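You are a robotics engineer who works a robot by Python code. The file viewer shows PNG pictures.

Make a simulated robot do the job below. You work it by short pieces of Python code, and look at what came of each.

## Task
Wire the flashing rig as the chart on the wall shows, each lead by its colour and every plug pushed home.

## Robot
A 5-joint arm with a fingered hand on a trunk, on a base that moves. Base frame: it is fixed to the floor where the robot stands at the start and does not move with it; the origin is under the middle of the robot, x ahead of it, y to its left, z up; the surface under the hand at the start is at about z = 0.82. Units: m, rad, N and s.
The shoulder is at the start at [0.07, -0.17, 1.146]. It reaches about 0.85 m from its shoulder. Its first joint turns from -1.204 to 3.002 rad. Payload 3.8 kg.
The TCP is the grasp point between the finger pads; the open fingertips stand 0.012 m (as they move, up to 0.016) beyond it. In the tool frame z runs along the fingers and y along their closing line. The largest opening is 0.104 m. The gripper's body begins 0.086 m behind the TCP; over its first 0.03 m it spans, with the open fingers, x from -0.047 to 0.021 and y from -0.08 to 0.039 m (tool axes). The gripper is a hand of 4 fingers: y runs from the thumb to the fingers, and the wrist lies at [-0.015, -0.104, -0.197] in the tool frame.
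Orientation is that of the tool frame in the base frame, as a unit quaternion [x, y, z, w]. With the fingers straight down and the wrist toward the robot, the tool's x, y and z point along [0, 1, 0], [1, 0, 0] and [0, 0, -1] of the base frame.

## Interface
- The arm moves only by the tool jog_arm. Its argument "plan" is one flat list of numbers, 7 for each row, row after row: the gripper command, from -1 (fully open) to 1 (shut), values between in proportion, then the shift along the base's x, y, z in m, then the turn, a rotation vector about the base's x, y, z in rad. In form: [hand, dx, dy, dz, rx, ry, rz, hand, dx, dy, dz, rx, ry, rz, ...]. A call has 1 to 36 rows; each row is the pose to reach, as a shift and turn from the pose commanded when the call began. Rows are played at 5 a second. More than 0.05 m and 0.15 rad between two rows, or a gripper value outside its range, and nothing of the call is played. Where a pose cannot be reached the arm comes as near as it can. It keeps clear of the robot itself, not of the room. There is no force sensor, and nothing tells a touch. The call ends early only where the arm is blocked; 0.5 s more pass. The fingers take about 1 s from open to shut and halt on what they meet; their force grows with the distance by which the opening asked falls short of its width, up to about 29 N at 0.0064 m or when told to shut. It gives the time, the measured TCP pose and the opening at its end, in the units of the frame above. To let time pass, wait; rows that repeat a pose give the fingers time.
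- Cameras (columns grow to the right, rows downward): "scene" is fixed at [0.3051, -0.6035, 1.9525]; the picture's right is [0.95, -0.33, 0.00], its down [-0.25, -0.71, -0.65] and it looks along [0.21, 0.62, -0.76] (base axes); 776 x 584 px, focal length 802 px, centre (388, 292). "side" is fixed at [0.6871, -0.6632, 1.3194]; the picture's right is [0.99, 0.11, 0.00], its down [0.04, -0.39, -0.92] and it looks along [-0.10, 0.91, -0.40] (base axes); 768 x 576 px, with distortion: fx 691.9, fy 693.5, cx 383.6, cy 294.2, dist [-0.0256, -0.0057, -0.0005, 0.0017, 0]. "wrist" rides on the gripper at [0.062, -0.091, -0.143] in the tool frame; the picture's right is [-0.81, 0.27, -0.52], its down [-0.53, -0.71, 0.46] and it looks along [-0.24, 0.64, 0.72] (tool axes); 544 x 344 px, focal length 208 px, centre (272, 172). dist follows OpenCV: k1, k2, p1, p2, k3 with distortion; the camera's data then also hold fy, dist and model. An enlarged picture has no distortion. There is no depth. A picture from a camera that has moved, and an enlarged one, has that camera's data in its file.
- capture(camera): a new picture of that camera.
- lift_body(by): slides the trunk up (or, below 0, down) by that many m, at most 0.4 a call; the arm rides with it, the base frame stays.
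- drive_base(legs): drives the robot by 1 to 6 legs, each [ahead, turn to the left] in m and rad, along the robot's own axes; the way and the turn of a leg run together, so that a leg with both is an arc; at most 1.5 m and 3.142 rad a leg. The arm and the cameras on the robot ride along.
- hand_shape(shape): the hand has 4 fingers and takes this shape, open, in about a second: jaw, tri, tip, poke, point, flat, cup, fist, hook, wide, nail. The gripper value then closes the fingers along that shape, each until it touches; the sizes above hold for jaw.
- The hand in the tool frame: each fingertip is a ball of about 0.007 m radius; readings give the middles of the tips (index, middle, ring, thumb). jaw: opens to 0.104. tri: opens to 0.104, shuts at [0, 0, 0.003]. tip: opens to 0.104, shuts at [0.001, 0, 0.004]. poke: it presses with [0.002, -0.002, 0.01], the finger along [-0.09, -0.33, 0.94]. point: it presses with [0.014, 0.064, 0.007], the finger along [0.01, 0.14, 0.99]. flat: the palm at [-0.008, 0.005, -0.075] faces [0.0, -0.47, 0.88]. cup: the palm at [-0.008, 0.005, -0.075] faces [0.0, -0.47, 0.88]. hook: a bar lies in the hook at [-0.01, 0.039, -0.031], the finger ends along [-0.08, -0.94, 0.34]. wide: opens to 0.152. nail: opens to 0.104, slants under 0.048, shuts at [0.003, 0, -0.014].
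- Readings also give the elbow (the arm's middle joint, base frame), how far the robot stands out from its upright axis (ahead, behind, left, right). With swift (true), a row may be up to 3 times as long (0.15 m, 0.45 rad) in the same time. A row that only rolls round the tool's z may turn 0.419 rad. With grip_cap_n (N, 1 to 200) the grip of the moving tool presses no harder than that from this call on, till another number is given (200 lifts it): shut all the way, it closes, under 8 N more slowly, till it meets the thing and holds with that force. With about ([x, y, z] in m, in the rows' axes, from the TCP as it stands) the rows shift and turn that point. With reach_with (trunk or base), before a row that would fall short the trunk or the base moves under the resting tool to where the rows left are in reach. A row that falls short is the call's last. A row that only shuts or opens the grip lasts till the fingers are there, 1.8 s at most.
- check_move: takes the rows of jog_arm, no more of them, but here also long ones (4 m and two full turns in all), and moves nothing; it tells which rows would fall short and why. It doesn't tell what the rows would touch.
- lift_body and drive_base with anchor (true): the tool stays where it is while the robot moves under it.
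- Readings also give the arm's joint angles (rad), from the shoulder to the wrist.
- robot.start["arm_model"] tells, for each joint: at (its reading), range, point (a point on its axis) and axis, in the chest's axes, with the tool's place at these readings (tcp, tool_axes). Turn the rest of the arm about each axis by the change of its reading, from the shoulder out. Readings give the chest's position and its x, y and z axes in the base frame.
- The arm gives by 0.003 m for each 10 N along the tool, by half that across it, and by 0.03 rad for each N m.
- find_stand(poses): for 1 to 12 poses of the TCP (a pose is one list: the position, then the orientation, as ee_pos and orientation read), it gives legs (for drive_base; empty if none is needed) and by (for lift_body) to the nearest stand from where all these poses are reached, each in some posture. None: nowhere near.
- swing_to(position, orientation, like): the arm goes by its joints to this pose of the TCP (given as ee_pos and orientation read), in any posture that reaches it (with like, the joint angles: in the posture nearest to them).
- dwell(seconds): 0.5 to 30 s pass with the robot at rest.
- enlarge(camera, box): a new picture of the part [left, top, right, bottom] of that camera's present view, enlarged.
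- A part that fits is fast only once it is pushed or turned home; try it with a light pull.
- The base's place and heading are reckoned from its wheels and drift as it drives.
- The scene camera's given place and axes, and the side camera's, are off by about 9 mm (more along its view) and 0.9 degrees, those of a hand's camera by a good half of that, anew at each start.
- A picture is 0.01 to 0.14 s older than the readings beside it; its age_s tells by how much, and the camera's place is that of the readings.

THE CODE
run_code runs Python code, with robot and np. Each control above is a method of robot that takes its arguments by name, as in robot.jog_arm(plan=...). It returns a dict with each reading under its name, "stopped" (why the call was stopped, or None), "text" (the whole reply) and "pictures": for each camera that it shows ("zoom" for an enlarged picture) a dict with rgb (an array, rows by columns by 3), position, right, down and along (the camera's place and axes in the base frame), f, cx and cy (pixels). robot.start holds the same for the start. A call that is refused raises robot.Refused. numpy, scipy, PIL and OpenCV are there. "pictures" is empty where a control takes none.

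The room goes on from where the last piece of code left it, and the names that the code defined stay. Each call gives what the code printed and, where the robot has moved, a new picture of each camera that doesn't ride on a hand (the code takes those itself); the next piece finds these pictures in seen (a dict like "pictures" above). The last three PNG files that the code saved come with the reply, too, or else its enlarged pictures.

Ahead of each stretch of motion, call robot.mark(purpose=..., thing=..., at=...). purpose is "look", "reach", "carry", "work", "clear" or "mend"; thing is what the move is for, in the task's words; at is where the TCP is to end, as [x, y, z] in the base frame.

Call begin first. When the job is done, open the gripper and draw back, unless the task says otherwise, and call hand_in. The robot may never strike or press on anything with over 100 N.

Request:
begin()

```text
The code runs in /workdir/runs/start0.
t: 0.0
ee_pos: [0.6362, -0.1606, 1.0284]
orientation: [0.709, 0.706, -0.004, 0.003]
finger_gap: 0.1036
shape: jaw
fingertips: [[0.0059, 0.058, 0.0027], [-0.0111, 0.0588, 0.0037], [-0.0288, 0.0597, -0.0006], [-0.0006, -0.059, 0.0024]]
joint angles: [1.004, 0.01, 0.0, 1.653, 0.0, -2.011, -0.003]
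elbow: [0.3727, -0.172, 0.9877]
trunk travel left (down, up): [-0.598, 0.342]
robot x, y, heading: [0.0016, -0.0001, -0.0]
stands out: [0.711, 0.272, 0.309, 0.309]
chest position: [-0.0012, 0.0003, 1.1457]
chest axes: [[1.0, 0.0, -0.0001], [0.0, 1.0, 0.0001], [0.0001, -0.0001, 1.0]]
at 0 s; pictures: scene, side
```

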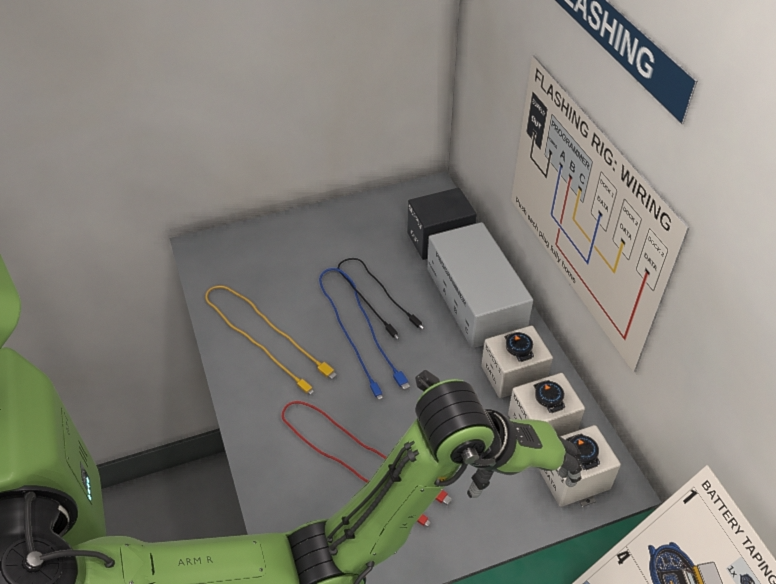

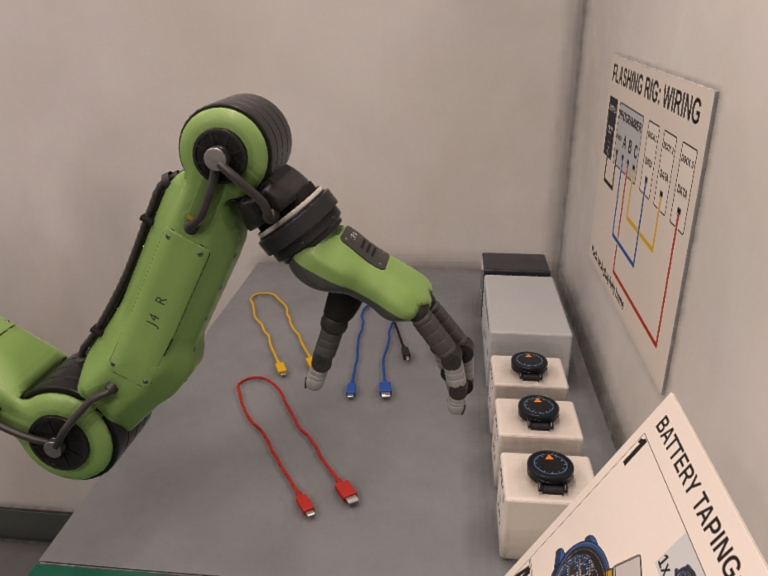

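```python
import pprint
from PIL import Image
s=robot.start
for k,v in s.items():
    if k!='pictures': print(k, v)
for k,p in s['pictures'].items():
    print(k,{a:b for a,b in p.items() if a!='rgb'})
def save(p,n): Image.fromarray(p['rgb'] if isinstance(p,dict) else p).save(n)
r=robot.enlarge(camera='scene',box=[490,50,710,380]); save(r['pictures']['zoom'],'a.png'); print(r['text'])
r=robot.enlarge(camera='side',box=[570,40,730,400]); save(r['pictures']['zoom'],'b.png')
r=robot.capture(camera='wrist'); save(r['pictures']['wrist'],'c.png'); print({a:b for a,b in r['pictures']['wrist'].items() if a!='rgb'})
```

```text
stopped None
text t: 0.0
ee_pos: [0.6362, -0.1606, 1.0284]
orientation: [0.709, 0.706, -0.004, 0.003]
finger_gap: 0.1036
shape: jaw
fingertips: [[0.0059, 0.058, 0.0027], [-0.0111, 0.0588, 0.0037], [-0.0288, 0.0597, -0.0006], [-0.0006, -0.059, 0.0024]]
joint angles: [1.004, 0.01, 0.0, 1.653, 0.0, -2.011, -0.003]
elbow: [0.3727, -0.172, 0.9877]
trunk travel left (down, up): [-0.598, 0.342]
robot x, y, heading: [0.0016, -0.0001, -0.0]
stands out: [0.711, 0.272, 0.309, 0.309]
chest position: [-0.0012, 0.0003, 1.1457]
chest axes: [[1.0, 0.0, -0.0001], [0.0, 1.0, 0.0001], [0.0001, -0.0001, 1.0]]
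t 0.0
ee_pos [0.6362, -0.1606, 1.0284]
orientation [0.709, 0.706, -0.004, 0.003]
finger_gap 0.1036
shape jaw
fingertips [[0.0059, 0.058, 0.0027], [-0.0111, 0.0588, 0.0037], [-0.0288, 0.0597, -0.0006], [-0.0006, -0.059, 0.0024]]
joint angles [1.004, 0.01, 0.0, 1.653, 0.0, -2.011, -0.003]
elbow [0.3727, -0.172, 0.9877]
trunk travel left (down, up) [-0.598, 0.342]
robot x, y, heading [0.0016, -0.0001, -0.0]
stands out [0.711, 0.272, 0.309, 0.309]
chest position [-0.0012, 0.0003, 1.1457]
chest axes [[1.0, 0.0, -0.0001], [0.0, 1.0, 0.0001], [0.0001, -0.0001, 1.0]]
arm_model {'at': [1.00356, 0.01082, 0.0, 1.65283, 0.0, -2.0101, -0.00419], 'range': [[-1.15192, 2.96706], [-0.40143, 2.56563], [0.0, 0.0], [0.03491, 2.51327], [0.0, 0.0], [-2.00713, 2.00713], [-3.00197, 3.00197]], 'point': [[0.0699, -0.1003, 0.0001], [0.0699, -0.1694, 0.0001], [0.1558, -0.1706, -0.0546], [0.3722, -0.1732, -0.1573], [0.4407, -0.1734, -0.0909], [0.5306, -0.1732, 0.0796], [0.5637, -0.1738, 0.0357]], 'axis': [[0.0, -1.0, 0.0001], [-0.5373, -0.0001, -0.8434], [0.0, 0.0, 0.0], [-0.0092, -0.9999, 0.006], [0.0, 0.0, 0.0], [-0.0092, -0.9999, 0.006], [0.6023, -0.0103, -0.7982]], 'slides': [False, False, False, False, False, False, False], 'tcp': [0.6353, -0.1605, -0.1177], 'tool_axes': [[0.0058, 0.9999, -0.0086], [1.0, -0.0058, 0.0007], [0.0006, -0.0086, -1.0]]}
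scene {'position': array([ 0.3051, -0.6035,  1.9525]), 'right': array([ 0.9456, -0.3254,  0.    ]), 'down': array([-0.2459, -0.7147, -0.6547]), 'along': array([ 0.213 ,  0.6191, -0.7559]), 'f': 802.3, 'cx': 388.0, 'cy': 292.0, 'age_s': 0.084}
wrist {'position': array([ 0.5437, -0.0984,  1.1713]), 'right': array([ 0.2697, -0.8086,  0.5228]), 'down': array([-0.7161, -0.5314, -0.4525]), 'along': array([ 0.6438, -0.2524, -0.7225]), 'f': 207.8, 'cx': 272.0, 'cy': 172.0, 'age_s': 0.015}
side {'position': array([ 0.6871, -0.6632,  1.3194]), 'right': array([0.9936, 0.1134, 0.    ]), 'down': array([ 0.0449, -0.3934, -0.9183]), 'along': array([-0.1041,  0.9123, -0.396 ]), 'f': 691.9, 'cx': 383.6, 'cy': 294.2, 'fy': 693.5, 'dist': array([-0.0256, -0.0057, -0.0005,  0.0017,  0.    ]), 'model': 'radial', 'age_s': 0.108}
1.77 times; it has an f, cx and cy of its own
{'position': array([ 0.5437, -0.0984,  1.1713]), 'right': array([ 0.2697, -0.8086,  0.5228]), 'down': array([-0.7161, -0.5314, -0.4525]), 'along': array([ 0.6438, -0.2524, -0.7225]), 'f': 207.8, 'cx': 272.0, 'cy': 172.0, 'age_s': 0.015}
at 0 s; pictures: a.png, b.png, c.png
```

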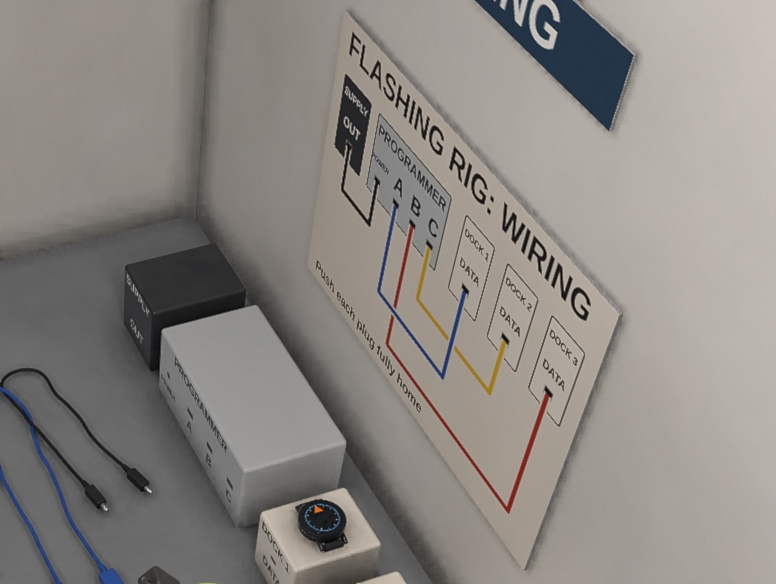

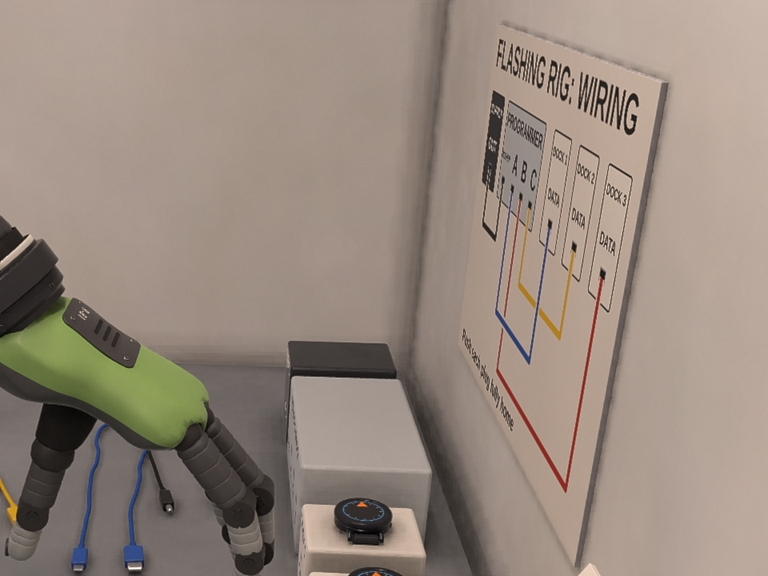

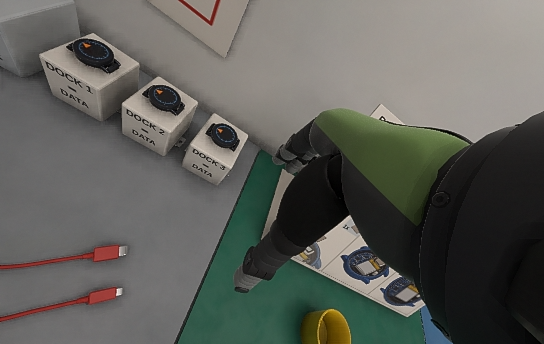

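```python
def zoom(cam,box,n=None):
    p=robot.enlarge(camera=cam,box=[int(b) for b in box])['pictures']['zoom']
    if n: save(p,n)
    return p
Z={}
Z['s1']=zoom('scene',[400,190,530,290],'a.png')
Z['s2']=zoom('scene',[415,255,545,355],'b.png')
Z['s3']=zoom('scene',[470,330,620,520],'c.png')
```

```text
at 0 s; pictures: a.png, b.png, c.png
```

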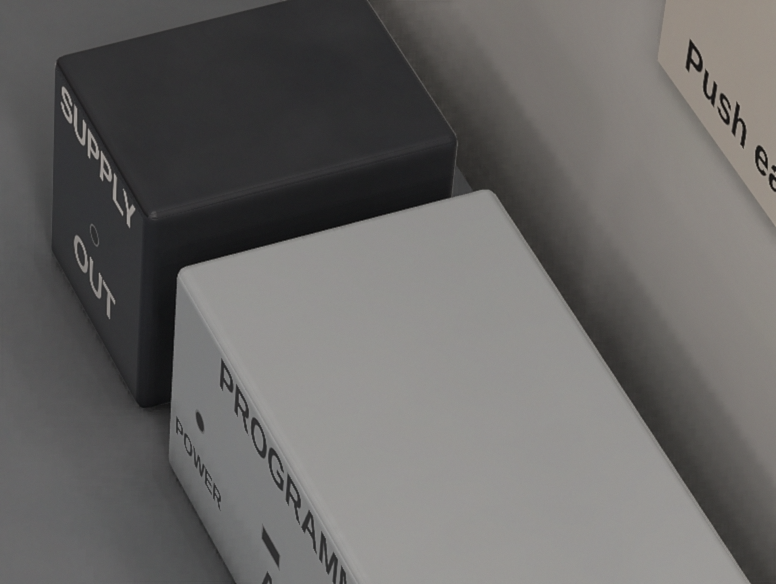

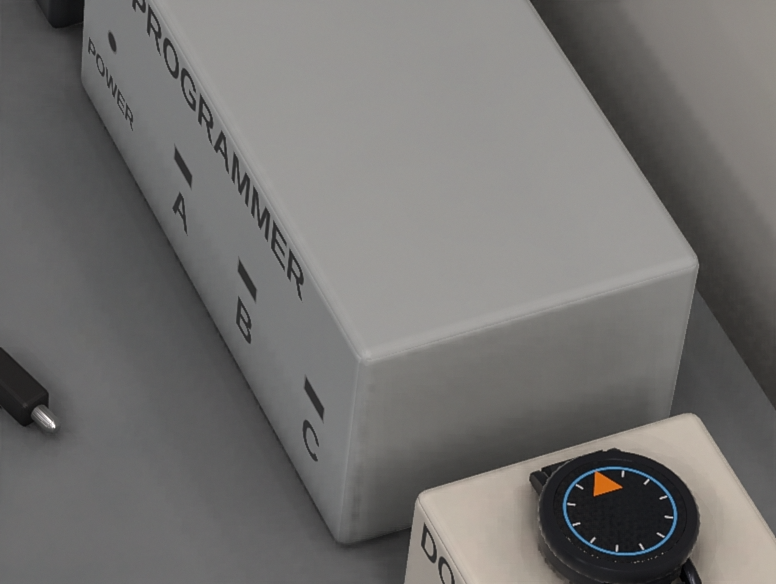

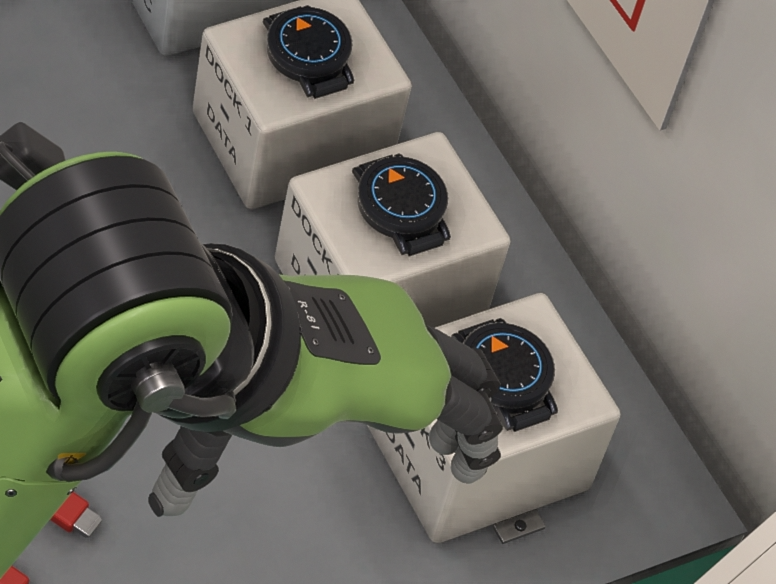

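```python
Z['s4']=zoom('scene',[285,335,415,432],'a.png')
Z['s5']=zoom('scene',[340,280,470,377],'b.png')
Z['d1']=zoom('side',[270,450,398,546],'c.png')
```

```text
at 0 s; pictures: a.png, b.png, c.png
```

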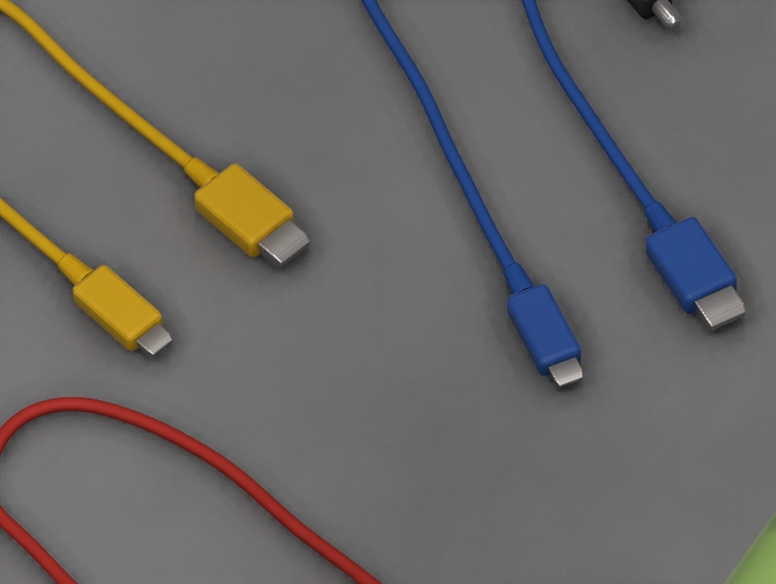

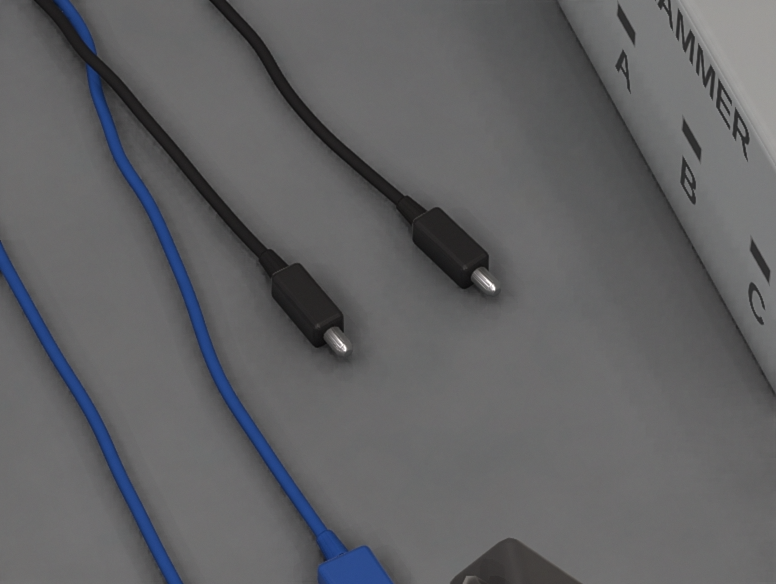

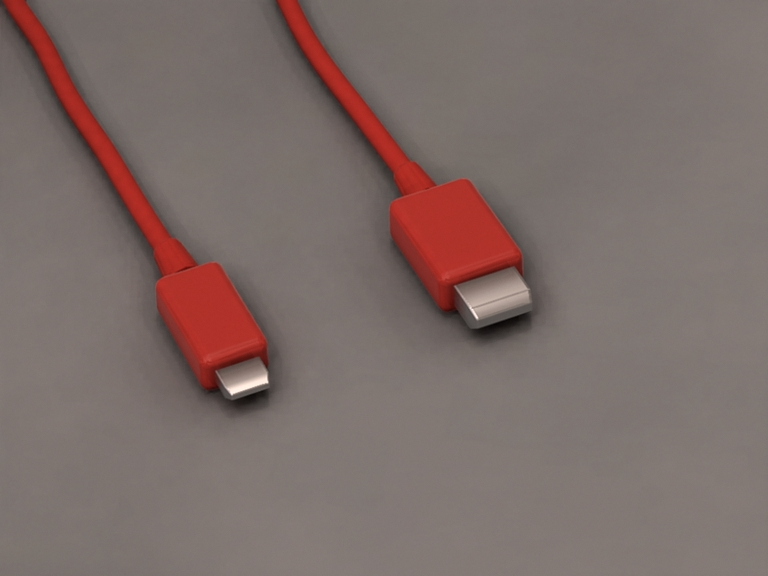

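```python
Z['d2']=zoom('side',[310,325,438,421],'a.png')
Z['w1']=zoom('wrist',[30,30,260,190],'b.png')
Z['w2']=zoom('wrist',[60,230,160,320],'c.png')
```

```text
at 0 s; pictures: a.png, b.png, c.png
```

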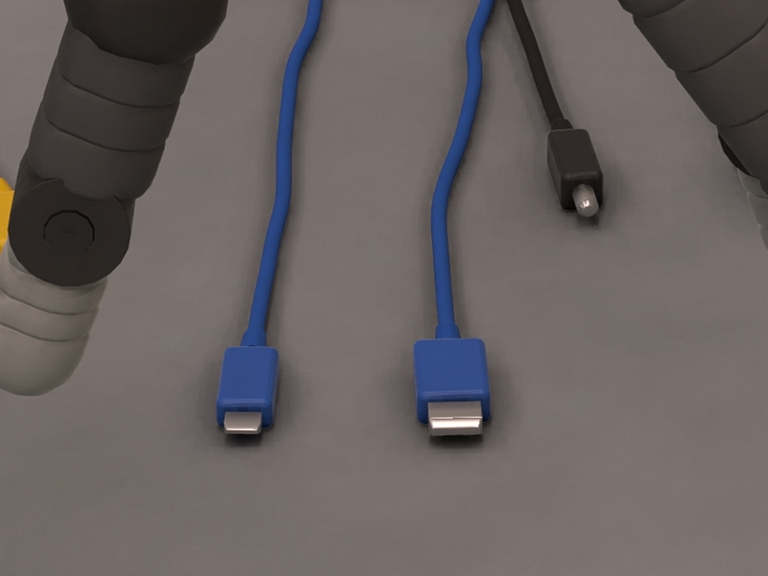

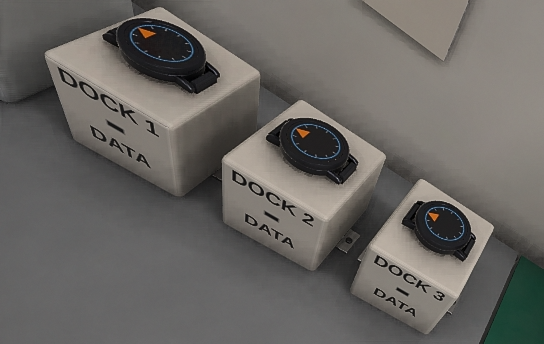

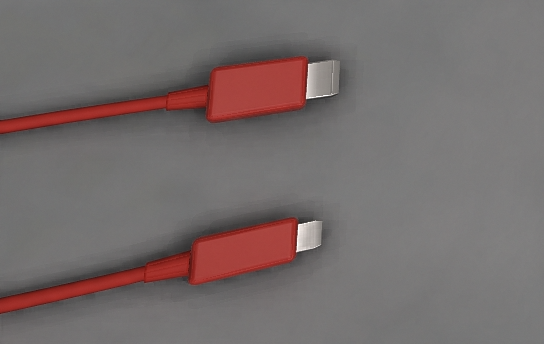

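```python
from scipy.spatial.transform import Rotation as Rot
from scipy.optimize import least_squares
import cv2
np.set_printoptions(precision=4,suppress=True,linewidth=160)
def ray(p,u,v):
    if 'dist' in p and p.get('dist') is not None:
        K=np.array([[p['f'],0,p['cx']],[0,p.get('fy',p['f']),p['cy']],[0,0,1]])
        x,y=cv2.undistortPoints(np.array([[[u,v]]],float),K,np.array(p['dist']))[0,0]
    else: x,y=(u-p['cx'])/p['f'],(v-p['cy'])/p.get('fy',p['f'])
    d=x*p['right']+y*p['down']+p['along']; return np.array(p['position']),d/np.linalg.norm(d)
def onz(p,u,v,z):
    o,d=ray(p,u,v); return o+d*(z-o[2])/d[2]
def tri(obs):
    A=np.zeros((3,3));b=np.zeros(3);rs=[ray(*o) for o in obs]
    for o,d in rs:
        M=np.eye(3)-np.outer(d,d);A+=M;b+=M@o
    X=np.linalg.solve(A,b); return X,[round(float(np.linalg.norm(np.cross(X-o,d))),4) for o,d in rs]
for k,p in Z.items(): print(k,p['f'],p['cx'],p['cy'],p['rgb'].shape)
print('blueA tip',tri([(Z['s4'],728,320),(Z['d2'],456,428)]))
print('blueC tip',tri([(Z['s4'],570,381),(Z['d2'],243,430)]))
print('blk tip',tri([(Z['s5'],347,353),(Z['d2'],589,209)]))
print('redA tip',tri([(Z['w2'],339,77),(Z['d1'],503,313)]))
print('dock1',tri([(Z['w1'],116,127),(Z['s3'],226,110)]))
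print('dock2',tri([(Z['w1'],273,218),(Z['s3'],311,268)]))
print('dock3',tri([(Z['w1'],402,291),(Z['s3'],410,440)]))
for n,(k,u,v) in dict(sup=('s1',143,406),prog0=('s1',170,470),prog1=('s2',340,545),d1=('s3',250,208),d3=('s3',436,543)).items(): print(n,onz(Z[k],u,v,0.82))
S=s['pictures']['scene']
for uv in [(170,238),(449,172),(660,508),(247,535),(460,580)]: print(uv,onz(S,*uv,0.82))
print(robot.jog_arm.__doc__)
print([a for a in dir(robot) if not a.startswith('_')])
```

```text
s1 4685.2 -61.7 595.7 (584, 776, 3)
s2 4685.2 -149.3 216.1 (584, 776, 3)
s3 2465.9 -94.6 -116.8 (584, 776, 3)
s4 4788.9 614.8 -254.2 (584, 776, 3)
s5 4788.9 286.5 74.1 (584, 776, 3)
d1 4110.0 681.1 -924.7 (576, 768, 3)
d2 4143.9 441.8 -183.7 (576, 768, 3)
w1 446.7 545.0 305.3 (344, 544, 3)
w2 794.1 891.2 -221.7 (344, 544, 3)
blueA tip (array([0.5923, 0.1101, 0.8311]), [0.0112, 0.0112])
blueC tip (array([0.5447, 0.1081, 0.828 ]), [0.0119, 0.0119])
blk tip (array([0.6132, 0.2132, 0.831 ]), [0.0111, 0.0111])
redA tip (array([ 0.5916, -0.0689,  0.815 ]), [0.0053, 0.0053])
dock1 (array([0.693 , 0.0484, 0.9385]), [0.0149, 0.0149])
dock2 (array([0.747 , 0.0059, 0.8359]), [0.0186, 0.0186])
dock3 (array([ 0.7641, -0.0975,  0.8114]), [0.0174, 0.0174])
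sup [0.7154 0.3806 0.82  ]
prog0 [0.7137 0.3508 0.82  ]
prog1 [0.721 0.152 0.82 ]
d1 [0.7257 0.0413 0.82  ]
d3 [ 0.7316 -0.1682  0.82  ]
(170, 238) [0.2615 0.5987 0.82  ]
(449, 172) [0.8588 0.6035 0.82  ]
(660, 508) [ 0.8729 -0.2191  0.82  ]
(247, 535) [ 0.2723 -0.0578  0.82  ]
(460, 580) [ 0.5446 -0.2225  0.82  ]
None
['Refused', 'start']
at 0 s; pictures: none, as the robot has not moved
```

```python
AM=s['arm_model']; JI=[0,1,3,5,6]
q0=np.array(AM['at'])[JI]; PT=np.array(AM['point'])[JI]; AX=np.array(AM['axis'])[JI]; RG=np.array(AM['range'])[JI]
AX=AX/np.linalg.norm(AX,axis=1)[:,None]
T0=np.array(AM['tcp']); R0=Rot.from_matrix(np.array(AM['tool_axes']).T).as_matrix()
def fk(q,lift=0,base=(0,0,0),full=False):
    R=np.eye(3);t=np.zeros(3);pts=[]
    for i in range(5):
        pts.append(R@PT[i]+t)
        Ri=Rot.from_rotvec(AX[i]*(q[i]-q0[i])).as_matrix()
        t=t+R@(PT[i]-Ri@PT[i]);R=R@Ri
    B=Rot.from_euler('z',base[2]).as_matrix();o=np.array([base[0],base[1],1.1457+lift])
    p=B@(R@T0+t)+o;RR=B@R@R0
    if full: return p,RR,[B@x+o for x in pts]
    return p,RR
def toolR(yaw,phi,flip=False):
    # plug direction yaw (0=+x); fingers lean forward by phi
    Y=np.array([0,-1. if flip else 1.,0]);Zt=np.array([np.sin(phi),0,-np.cos(phi)]);X=np.cross(Y,Zt)
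    return Rot.from_euler('z',yaw).as_matrix()@np.c_[X,Y,Zt]
rng=np.random.default_rng(0)
def ik(p,R,base=(0,0,0),n=12,x0=None):
    sols=[]
    lo=np.r_[RG[:,0],-0.598];hi=np.r_[RG[:,1],0.342]
    for k in range(n):
        xs=rng.uniform(lo,hi) if x0 is None or k>0 else np.clip(x0,lo+1e-6,hi-1e-6)
        def f(x):
            a,b=fk(x[:5],x[5],base); return np.r_[a-p,0.2*Rot.from_matrix(b@R.T).as_rotvec()]
        r=least_squares(f,xs,bounds=(lo,hi),max_nfev=60)
        if r.cost<1e-8 and not any(np.abs(r.x-y).max()<0.02 for y in sols): sols.append(r.x)
    return sols
import time;t0=time.time()
for flip in [False,True]:
  for phi in [0,0.5]:
    print('flip',flip,'phi',phi)
    for n,p,yaw in [('pick blue',[0.59,0.13,0.83],-1.45),('pick red',[0.59,-0.05,0.83],-1.1),('ins A',[0.70,0.27,0.86],0),('ins D1',[0.70,0.07,0.86],0),('ins D3',[0.71,-0.13,0.86],0)]:
        print(n,ik(np.array(p),toolR(yaw,phi,flip),n=6))
print(time.time()-t0)
```

```text
flip False phi 0
pick blue []
pick red []
ins A []
ins D1 []
ins D3 []
flip False phi 0.5
pick blue []
pick red []
ins A []
ins D1 []
ins D3 []
flip True phi 0
pick blue []
pick red []
ins A []
ins D1 []
ins D3 []
flip True phi 0.5
pick blue []
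pick red []
ins A []
ins D1 []
ins D3 []
15.564851999282837
at 0 s; pictures: none, as the robot has not moved
```

```python
print(fk(q0)); print(ik(*fk(q0+np.array([0,0.1,0,0.1,0])),n=4))
def quat(R): return Rot.from_matrix(R).as_quat().tolist()
for flip in [False,True]:
  for phi in [0,0.5]:
    print('flip',flip,'phi',phi)
    for n,p,yaw in [('pick blue',[0.59,0.13,0.83],-1.45),('pick red',[0.59,-0.05,0.83],-1.1),('ins A',[0.70,0.27,0.86],0),('ins D3',[0.71,-0.13,0.86],0)]:
        try:
            r=robot.find_stand(poses=[p+quat(toolR(yaw,phi,flip))]); print(n,r['text'])
        except Exception as e: print(n,e)
```

```text
(array([ 0.6353, -0.1605,  1.028 ]), array([[ 0.0058,  1.    ,  0.0006],
       [ 0.9999, -0.0058, -0.0086],
       [-0.0086,  0.0007, -1.    ]]))
[]
flip False phi 0
pick blue legs: [[0.0, -0.785], [-0.1061, 0.0], [0.0, 1.309]]
by: 0.1
pick red legs: [[0.0, 0.785], [0.2121, 0.0], [0.0, -0.785]]
by: -0.1
ins A legs: [[0.0, 1.107], [0.1677, 0.0], [0.0, -0.059]]
by: 0.1
ins D3 legs: [[0.0, 0.464], [0.1677, 0.0], [0.0, -0.202]]
by: -0.1
flip False phi 0.5
pick blue legs: [[0.0, -1.107], [-0.3354, 0.0], [0.0, 1.63]]
by: 0.0
pick red legs: [[0.0, 0.524]]
by: -0.1
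ins A legs: [[0.0, -1.571], [-0.3, 0.0], [0.0, 2.094]]
by: -0.2
ins D3 legs: [[0.0, 0.785], [0.1061, 0.0], [0.0, -0.524]]
by: -0.2
flip True phi 0
pick blue legs: [[0.0, 0.588], [0.2704, 0.0], [0.0, -0.326]]
by: 0.3
pick red legs: [[0.0, 0.588], [0.2704, 0.0], [0.0, -0.326]]
by: 0.3
ins A legs: None
by: None
ins D3 legs: [[0.0, 0.588], [0.2704, 0.0], [0.0, -0.065]]
by: 0.3
flip True phi 0.5
pick blue legs: None
by: None
pick red legs: None
by: None
ins A legs: None
by: None
ins D3 legs: [[0.0, 0.785], [0.4243, 0.0], [0.0, -0.785]]
by: 0.1
at 0 s; pictures: scene, side
```

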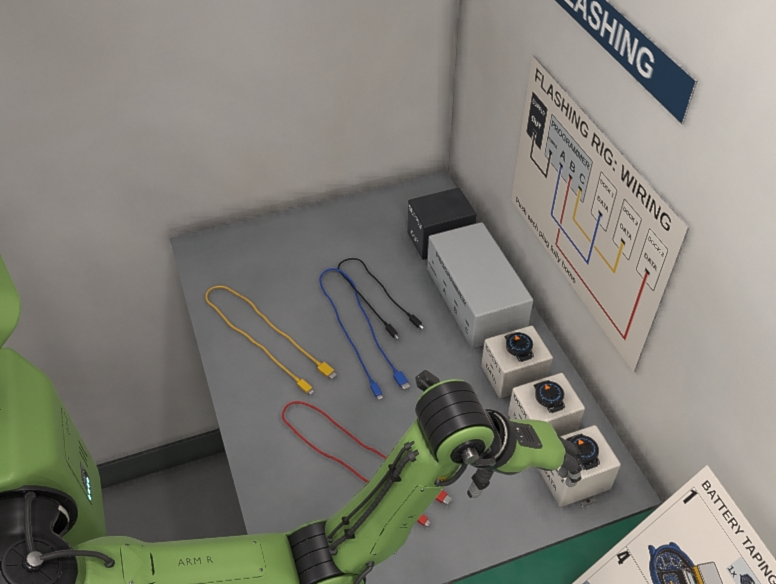

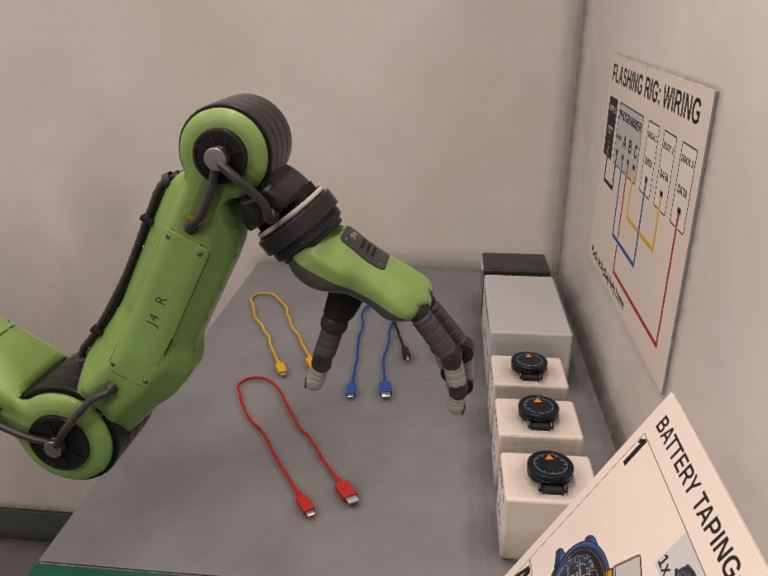

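```python
SH=np.array([0.0699,-0.1694,0.0001])
Wt=R0.T@(PT[3]-T0); rt=R0.T@AX[4]
n0=AX[2]; e0=PT[2]-SH; e0-=n0*(e0@n0); L1=np.linalg.norm(e0); w0=PT[3]-PT[2]; w0-=n0*(w0@n0); L2=np.linalg.norm(w0)
f0=-AX[1]; u0=np.cross(f0,n0)
if u0@e0<0: u0=-u0
print(Wt,rt,L1,L2,u0,e0@u0,e0@f0, np.cross(f0,n0))
eu,ef=e0@u0,e0@f0
def sang(a,b,n): return np.arctan2((np.cross(a,b)*n).sum(-1),(a*b).sum(-1))
a4=sang(e0,w0,n0); a6=sang(w0,AX[4],n0); 
xt=np.array([1.,0,0]); xt=xt-rt*(xt@rt); a7=sang(n0,R0@xt,AX[4])
wrap=lambda a:(a+np.pi)%(2*np.pi)-np.pi
HS=np.linspace(-0.598,0.342,189)
def ikc(p,R,base=(0,0,0),margin=0.0):
    B=Rot.from_euler('z',base[2]).as_matrix()
    Rc=B.T@R; W0=B.T@(np.array(p)+R@Wt-np.array([base[0],base[1],1.1457]))-SH; r=Rc@rt
    out=[]
    def geo(h,sn,sf):
        W=W0[None]-np.outer(h,[0,0,1]); n=np.cross(W,r); n=sn*n/np.linalg.norm(n,axis=1)[:,None]
        f=np.c_[n[:,2],0*h,-n[:,0]]; f=sf*f/np.linalg.norm(f,axis=1)[:,None]
        u=np.cross(f,n)*np.sign(np.cross(f0,n0)@u0); E=eu*u+ef*f
        return W,n,f,u,E,np.linalg.norm(W-E,axis=1)-L2
    for sn in (1,-1):
        for sf in (1,-1):
            g=geo(HS,sn,sf)[-1]
            for i in np.where((g[:-1]*g[1:]<0)&(np.abs(g[:-1]-g[1:])<0.08))[0]:
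                h=np.array([HS[i]+(HS[i+1]-HS[i])*g[i]/(g[i]-g[i+1])])
                W,n,f,u,E,gg=[x[0] for x in geo(h,sn,sf)]
                q1=np.arctan2(f[2],f[0]); q1=q1+2*np.pi if q1<-1.6 else q1
                q2=np.arctan2(-u[1],u@np.array([np.sin(q1),0,-np.cos(q1)]))
                q=np.array([q1,q2,wrap(q0[2]+sang(E,W-E,n)-a4),wrap(q0[3]+sang(W-E,r,n)-a6),wrap(q0[4]+sang(n,Rc@xt,r)-a7)])
                if np.all(q>RG[:,0]+margin) and np.all(q<RG[:,1]-margin):
                    out.append(dict(q=q,h=h[0],E=B@(E+SH)+[base[0],base[1],1.1457+h[0]],slope=(g[i+1]-g[i])/(HS[1]-HS[0])))
    return out
qq=np.array([0.8,0.6,1.2,-1.0,0.7]); print(ikc(*fk(qq,0.05,(0.1,0.1,0.3)),(0.1,0.1,0.3)))
PO=[('pk blk',[0.62,0.24,0.83],-1.3),('pk blue',[0.59,0.13,0.83],-1.45),('pk yel',[0.45,0.16,0.83],-1.1),('pk red',[0.59,-0.05,0.83],-1.1),('SUP',[0.70,0.40,0.86],0),('A',[0.70,0.27,0.86],0),('C',[0.70,0.17,0.86],0),('D1',[0.71,0.07,0.86],0),('D3',[0.71,-0.13,0.86],0)]
for phi in [0,0.3,0.6]:
  for bx,by in [(0,0),(0.1,0),(0,0.2),(0.1,0.2)]:
    print('phi',phi,'base',bx,by)
    for n,p,yaw in PO:
        row=[]
        for th in np.arange(-0.4,1.81,0.2):
            o=ikc(p,toolR(yaw,phi),(bx,by,th))
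            row.append('/'.join('%+.2f'%x['h'] for x in o).ljust(11) if o else '.'.ljust(11))
        print(n.ljust(8),' '.join(row))
```

```text
.           +0.05       .           .           .           .           .           .          
pk red   -0.14/-0.04 .           .           +0.01       +0.07       +0.14       +0.27       .           .           .           .           .          
SUP      .           .           .           .           .           .           .           -0.02       +0.09       +0.17       +0.23       +0.27      
A        .           .           .           .           .           .           -0.02       +0.09       +0.17       +0.23       +0.27       +0.24      
C        .           .           .           .           .           -0.37/-0.11 -0.48/+0.06 +0.14       +0.20       +0.24       +0.24       +0.16      
D1       .           .           .           .           .           -0.41/-0.03 +0.08       +0.15       +0.19       +0.19       +0.12       .          
D3       .           .           .           .           .           -0.22/-0.08 -0.01/-0.19 .           .           .           .           .          
phi 0.3 base 0.1 0.2
pk blk   .           .           .           .           .           .           -0.00       +0.12       +0.18       +0.20       .           .          
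pk blue  .           .           .           .           .           +0.01       +0.11       +0.15       .           .           .           .          
pk yel   .           .           .           .           .           .           .           .           .           .           .           .          
pk red   -0.05       .           .           +0.03       +0.10       .           .           .           .           .           .           .          
SUP      .           .           .           .           .           .           -0.14       +0.04       +0.13       +0.22       +0.31       .          
A        .           .           .           .           .           -0.15       +0.05       +0.15       +0.23       +0.31       .           .          
C        .           .           .           .           .           +0.03       +0.13       +0.21       +0.28       +0.34       .           +0.30      
D1       .           .           .           .           -0.40/-0.04 -0.54/+0.09 +0.17       +0.24       +0.28       +0.31       +0.28       .          
D3       .           .           .           -0.23/-0.17 -0.42/+0.04 +0.12       +0.16       +0.18       .           .           .           .          
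phi 0.6 base 0 0
pk blk   .           .           .           .           .           .           .           .           .           +0.09       +0.23       +0.32      
pk blue  .           .           .           .           .           .           .           .           .           +0.20       +0.30       .          
pk yel   .           .           .           .           .           .           .           .           .           .           +0.13       +0.19      
pk red   .           .           .           .           .           .           +0.06       +0.12       +0.15       .           .           .          
SUP      .           .           .           .           .           .           .           .           -0.04/-0.47 +0.03/-0.46 +0.10/-0.44 +0.19/-0.42
A        .           .           .           .           .           .           .           -0.07/-0.53 +0.03/-0.52 +0.13       +0.27       +0.31      
C        .           .           .           .           .           .           -0.13       +0.01/-0.56 +0.12       +0.25       +0.33       .          
D1       .           .           .           .           .           .           -0.02       +0.10       +0.21       +0.31       .           .          
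D3       .           .           .           .           .           -0.51/+0.01 +0.12       +0.21       +0.26       +0.24       +0.15       .          
phi 0.6 base 0.1 0
pk blk   .           .           .           .           .           .           .           .           .           .           +0.18       +0.29      
pk blue  .           .           .           .           .           .           .           .           .           .           +0.24       +0.33      
pk yel   .           .           .           .           .           .           .           .           .           .           .           .          
pk red   .           .           .           .           .           .           .           +0.06       .           .           .           .          
SUP      .           .           .           .           .           -0.28/+0.14 .           -0.53       +0.02/-0.49 +0.06       +0.12       .          
A        .           .           .           .           .           .           .           -0.03/-0.60 +0.05       +0.18       .           .          
C        .           .           .           .           .           .           -0.08       +0.04       +0.18       .           .           .          
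D1       .           .           .           .           .           -0.13       +0.03       +0.16       +0.32       .           .           .          
D3       .           .           .           .           -0.02       +0.11       +0.21       +0.30       .           .           +0.23       .          
phi 0.6 base 0 0.2
pk blk   .           .           .           .           .           .           .           +0.04       +0.17       +0.24       +0.29       +0.33      
pk blue  .           .           .           .           .           .           +0.02       +0.14       +0.22       +0.27       +0.30       +0.33      
pk yel   .           .           .           .           .           .           .           .           .           .           .           .          
pk red   -0.50       .           +0.00       .           +0.17       +0.10/+0.12 .           .           .           .           .           -0.04      
SUP      .           .           .           .           .           .           -0.17       -0.01/-0.56 +0.09       +0.22       +0.33       .          
A        .           .           .           .           .           .           -0.02       +0.10       +0.22       +0.32       .           .          
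C        .           .           .           .           .           -0.07       +0.07/-0.56 +0.18       +0.27       +0.31       +0.28       +0.14      
D1       .           .           .           .           .           -0.51/+0.01 +0.12       +0.21       +0.26       +0.24       +0.15       .          
D3       .           .           .           .           -0.32/-0.12 +0.03       +0.10       +0.10       .           .           .           .          
phi 0.6 base 0.1 0.2
pk blk   .           .           .           .           .           .           .           .           +0.10       +0.18       +0.23       +0.27      
pk blue  .           .           .           .           .           .           .           +0.08       +0.15       +0.19       .           .          
pk yel   .           .           .           .           .           .           .           .           .           .           .           .          
pk red   +0.33       .           +0.06       +0.03/+0.10 +0.04/+0.06 .           .           .           .           .           .           .          
SUP      .           .           .           .           .           .           -0.12       +0.01       +0.12       .           .           .          
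A        .           .           .           .           .           -0.13       +0.03       +0.16       +0.33       .           .           .          
C        .           .           .           .           .           +0.02       +0.15       +0.27       .           .           .           .          
D1       .           .           .           .           -0.02       +0.11       +0.21       +0.30       .           .           +0.23       .          
D3       .           .           .           -0.39/-0.07 -0.50/+0.08 +0.16       +0.21       +0.23       +0.19       .           .           .
at 0 s; pictures: none, as the robot has not moved
```

```python
def bright(p,g=1.0,gam=0.6):
    a=p['rgb'].astype(float)/255; return (np.clip((a*g)**gam,0,1)*255).astype(np.uint8)
save(bright(zoom('scene',[0,330,340,584])),'a.png')
save(bright(zoom('side',[0,400,235,576])),'b.png')
save(bright(zoom('scene',[60,150,330,350])),'c.png')
```

```text
at 0 s; pictures: a.png, b.png, c.png
```

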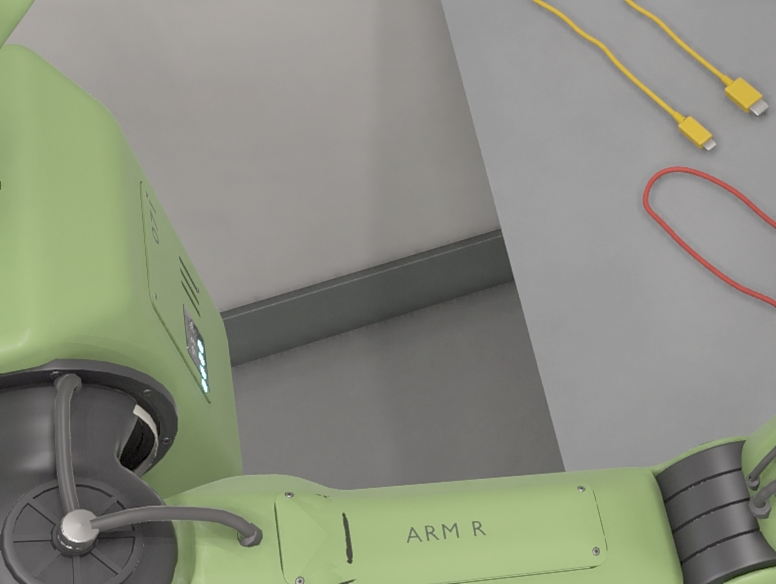

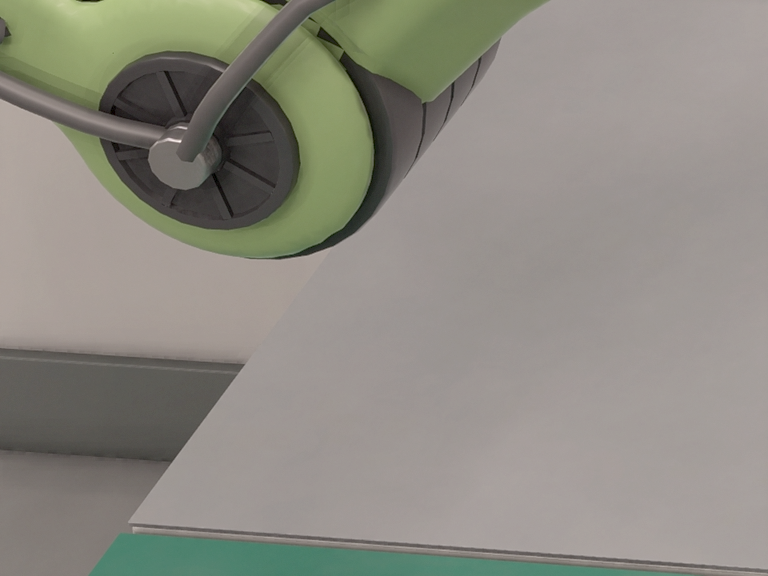

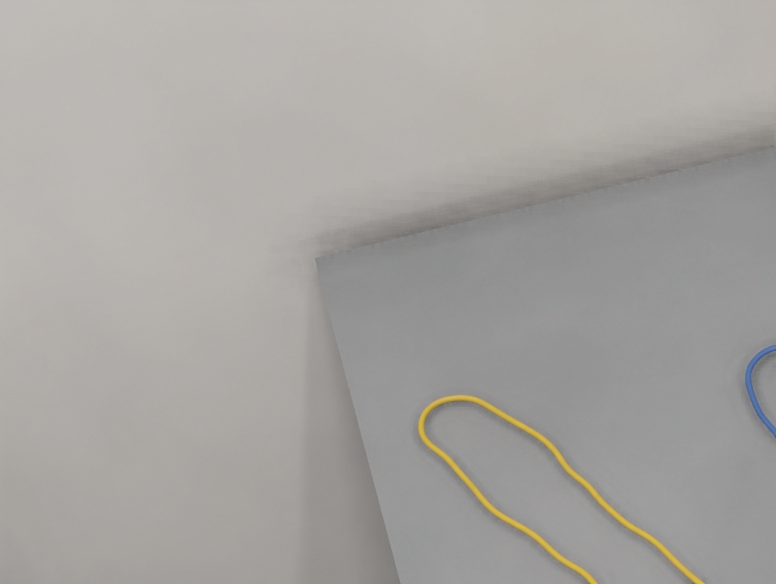

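```python
print(onz(S,102,490,0),onz(S,225,453,0)); D=s['pictures']['side']; print(onz(D,40,560,0.82),onz(D,258,262,0.82),onz(D,20,539,0))
try:
    import matplotlib; matplotlib.use('Agg'); import matplotlib.pyplot as plt; print('mpl ok')
except Exception as e: print(e)
def best(p,R,b):
    o=[x for x in ikc(p,R,b,0.05) if x['E'][2]>0.93 and -0.2<x['h']<0.33]
    return max(o,key=lambda x:abs(x['slope'])) if o else None
ths=np.arange(-1.6,2.41,0.1); bys=np.arange(-0.3,0.41,0.05)
def tile(p,R,bx):
    im=np.zeros((len(bys),len(ths),3),np.uint8)+40
    for i,by in enumerate(bys):
        for j,th in enumerate(ths):
            o=best(p,R,(bx,by,th))
            if o: im[i,j]=cv2.applyColorMap(np.uint8([[(o['h']+0.2)/0.53*255]]),cv2.COLORMAP_JET)[0,0,::-1]
    im=cv2.resize(im,None,fx=4,fy=6,interpolation=cv2.INTER_NEAREST)
    im[:,16*4+2]=255; im[6*6+3]=255; im[:,26*4+2]=128
    return np.pad(im,((2,2),(2,2),(0,0)),constant_values=255)
t0=time.time()
cols=[np.vstack([tile(p,toolR(yaw,phi,fl),0.0) for n,p,yaw in PO]) for fl,phi in [(0,0),(0,0.35),(0,0.7),(1,0),(1,0.4)]]
save(np.hstack(cols),'a.png'); print(time.time()-t0)
```

```text
[-0.0881  0.5855  0.    ] [0.2425 0.5887 0.    ]
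[ 0.2974 -0.1974  0.82  ] [0.2816 0.623  0.82  ] [-0.438   0.6308  0.    ]
No module named 'matplotlib'
64.64365553855896
at 0 s; pictures: a.png
```

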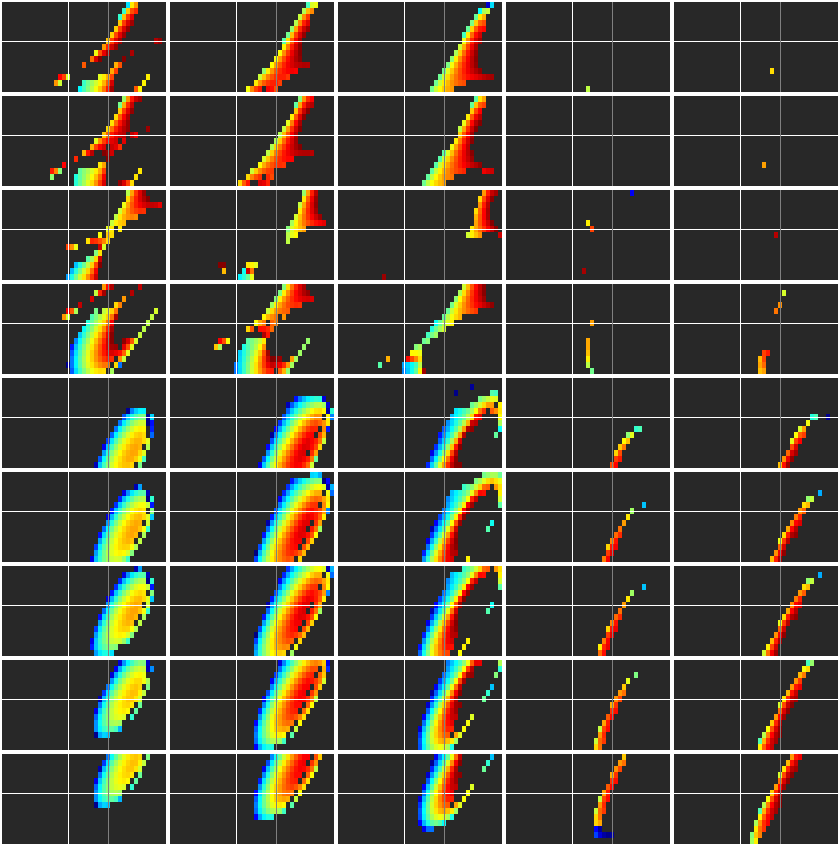

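```python
pc=np.array(s['ee_pos']);Rc=Rot.from_quat(s['orientation']).as_matrix()
def row(p,R,g=-1): return [g]+list(p-pc)+list(Rot.from_matrix(R@Rc.T).as_rotvec())
qq=np.array([0.7,0.5,1.5,-1.4,0.8])
for h in [0,0.02,0.04,0.06,0.1,0.2,-0.04,-0.08]:
    p,R=fk(qq,h)
    r=robot.check_move(plan=row(p,R)); print(h,r['text'])
print(r.keys()); print(ikc(*fk(qq,0)))
```

```text
0 would fall short: row 1 (row 1: the arm can't take that pose from this posture; short by 0.24 m and 0.75 rad; another posture of the arm reaches the last pose; with reach_with the robot looks for a place from which the rows are in reach)
fingertips at the last pose, as now bent (base frame): [[0.709, -0.471, 0.941], [0.697, -0.483, 0.936], [0.684, -0.494, 0.936], [0.634, -0.385, 0.912]]
0.02 would fall short: row 1 (row 1: the arm can't take that pose from this posture; short by 0.225 m and 0.733 rad; another posture of the arm reaches the last pose; with reach_with the robot looks for a place from which the rows are in reach)
fingertips at the last pose, as now bent (base frame): [[0.709, -0.471, 0.961], [0.697, -0.483, 0.956], [0.684, -0.494, 0.956], [0.634, -0.385, 0.932]]
0.04 would fall short: row 1 (row 1: the arm can't take that pose from this posture; short by 0.221 m and 0.733 rad; another posture of the arm reaches the last pose; with reach_with the robot looks for a place from which the rows are in reach)
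fingertips at the last pose, as now bent (base frame): [[0.709, -0.471, 0.981], [0.697, -0.483, 0.976], [0.684, -0.494, 0.976], [0.634, -0.385, 0.952]]
0.06 would fall short: row 1 (row 1: the arm can't take that pose from this posture; short by 0.218 m and 0.733 rad; another posture of the arm reaches the last pose; with reach_with the robot looks for a place from which the rows are in reach)
fingertips at the last pose, as now bent (base frame): [[0.709, -0.471, 1.001], [0.697, -0.483, 0.996], [0.684, -0.494, 0.996], [0.634, -0.385, 0.972]]
0.1 would fall short: row 1 (row 1: the arm can't take that pose from this posture; short by 0.216 m and 0.733 rad; another posture of the arm reaches the last pose; with reach_with the robot looks for a place from which the rows are in reach)
fingertips at the last pose, as now bent (base frame): [[0.709, -0.471, 1.041], [0.697, -0.483, 1.036], [0.684, -0.494, 1.036], [0.634, -0.385, 1.012]]
0.2 would fall short: row 1 (row 1: the arm can't take that pose from this posture; short by 0.207 m and 0.663 rad; the last pose is in reach with the trunk moved by 0.05 m; with reach_with the robot looks for a place from which the rows are in reach)
fingertips at the last pose, as now bent (base frame): [[0.709, -0.471, 1.141], [0.697, -0.483, 1.136], [0.684, -0.494, 1.136], [0.634, -0.385, 1.112]]
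-0.04 would fall short: row 1 (row 1: the arm can't take that pose from this posture; short by 0.253 m and 0.75 rad; another posture of the arm reaches the last pose; with reach_with the robot looks for a place from which the rows are in reach)
fingertips at the last pose, as now bent (base frame): [[0.709, -0.471, 0.901], [0.697, -0.483, 0.896], [0.684, -0.494, 0.896], [0.634, -0.385, 0.872]]
-0.08 would fall short: row 1 (row 1: the arm can't take that pose from this posture; short by 0.269 m and 0.75 rad; the last pose is in reach with the trunk moved by -0.05 m; with reach_with the robot looks for a place from which the rows are in reach)
fingertips at the last pose, as now bent (base frame): [[0.709, -0.471, 0.861], [0.697, -0.483, 0.856], [0.684, -0.494, 0.856], [0.634, -0.385, 0.832]]
dict_keys(['stopped', 'text', 'would fall short', 'fingertips at the last pose, as now bent (base frame)', 'pictures'])
[{'q': array([ 0.9535,  0.5015,  1.5032, -1.6257,  0.6784]), 'h': np.float64(-0.1173150755581414), 'E': array([ 0.3299, -0.3326,  0.8803]), 'slope': np.float64(-0.2434824448439008)}, {'q': array([ 0.6997,  0.5002,  1.4997, -1.3995,  0.8   ]), 'h': np.float64(0.0002400431038763343), 'E': array([ 0.2845, -0.3322,  0.9372]), 'slope': np.float64(0.29378626133039737)}]
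at 0 s; pictures: scene, side
```

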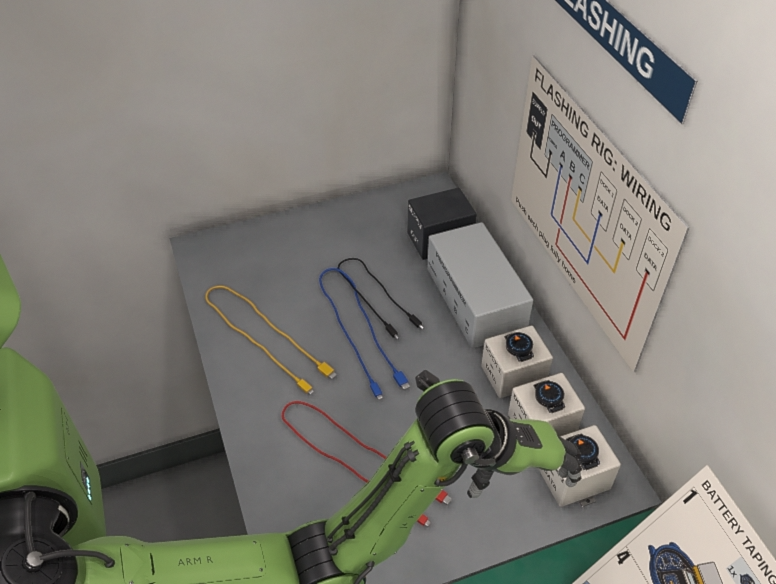

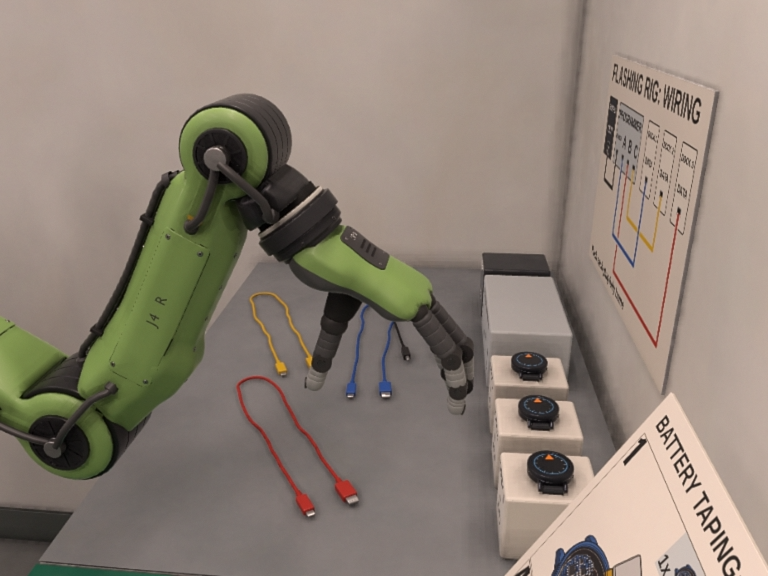

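```python
qa=q0.copy(); qa[3]=-2.0
qq=np.array([0.45,0.6,1.5,-1.0,0.8])
print(ikc(*fk(qq,0)))
for h in [0,0.02,0.04,0.06,0.08,0.12,0.2,-0.04,-0.06,-0.1]:
    rows=[]
    for t in np.linspace(0,1,21)[1:]: rows+=row(*fk(qa+(qq-qa)*t,0))
    for t in np.linspace(0,1,11)[1:]: rows+=row(*fk(qq,h*t))
    r=robot.check_move(plan=rows); print(h,r['text'].split('\n')[0])
```

```text
[{'q': array([ 1.3628,  0.5424,  1.3672, -1.6508,  0.3158]), 'h': np.float64(-0.37360090342167473), 'E': array([ 0.3606, -0.3447,  0.7412]), 'slope': np.float64(-0.7504455630964018)}, {'q': array([ 0.4502,  0.6001,  1.4995, -0.9997,  0.7998]), 'h': np.float64(0.00011763572241921738), 'E': array([ 0.2186, -0.3611,  0.9065]), 'slope': np.float64(2.1927591296339126)}]
0 every row is in reach
0.02 every row is in reach
0.04 would fall short: row 29, 30 (row 29: the arm can't take that pose from this posture; short by 0.006 m and 0.017 rad; the last pose is in reach with the trunk moved by 0.05 m; with reach_with the robot looks for a place from which the rows are in reach)
0.06 would fall short: row 26, 27, 28, 29, 30 (row 26: the arm can't take that pose from this posture; short by 0.007 m and 0.017 rad; the last pose is in reach with the trunk moved by 0.05 m; with reach_with the robot looks for a place from which the rows are in reach)
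0.08 would fall short: row 25, 26, 27, 28, 29, 30 (row 25: the arm can't take that pose from this posture; short by 0.01 m and 0.017 rad; the last pose is in reach with the trunk moved by -0.3 m; with reach_with the robot looks for a place from which the rows are in reach)
0.12 would fall short: row 23, 24, 25, 26, 27, 28, 29, 30 (row 23: the arm can't take that pose from this posture; short by 0.013 m and 0.017 rad; the last pose is in reach with the trunk moved by -0.25 m; with reach_with the robot looks for a place from which the rows are in reach)
0.2 would fall short: row 22, 23, 24, 25, 26, 27, 28, 29, 30 (row 22: the arm can't take that pose from this posture; short by 0.011 m and 0.017 rad; the last pose is in reach with the trunk moved by 0.2 m; with reach_with the robot looks for a place from which the rows are in reach)
-0.04 would fall short: row 30 (row 30: the arm can't take that pose from this posture; short by 0.006 m and 0.017 rad; the last pose is in reach with the trunk moved by -0.05 m; with reach_with the robot looks for a place from which the rows are in reach)
-0.06 would fall short: row 27, 28, 29, 30 (row 27: the arm can't take that pose from this posture; short by 0.008 m and 0.017 rad; the last pose is in reach with the trunk moved by -0.05 m; with reach_with the robot looks for a place from which the rows are in reach)
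-0.1 would fall short: row 24, 25, 26, 27, 28, 29, 30 (row 24: the arm can't take that pose from this posture; short by 0.011 m and 0.017 rad; the last pose is in reach with the trunk moved by -0.1 m; with reach_with the robot looks for a place from which the rows are in reach)
at 0 s; pictures: scene, side
```

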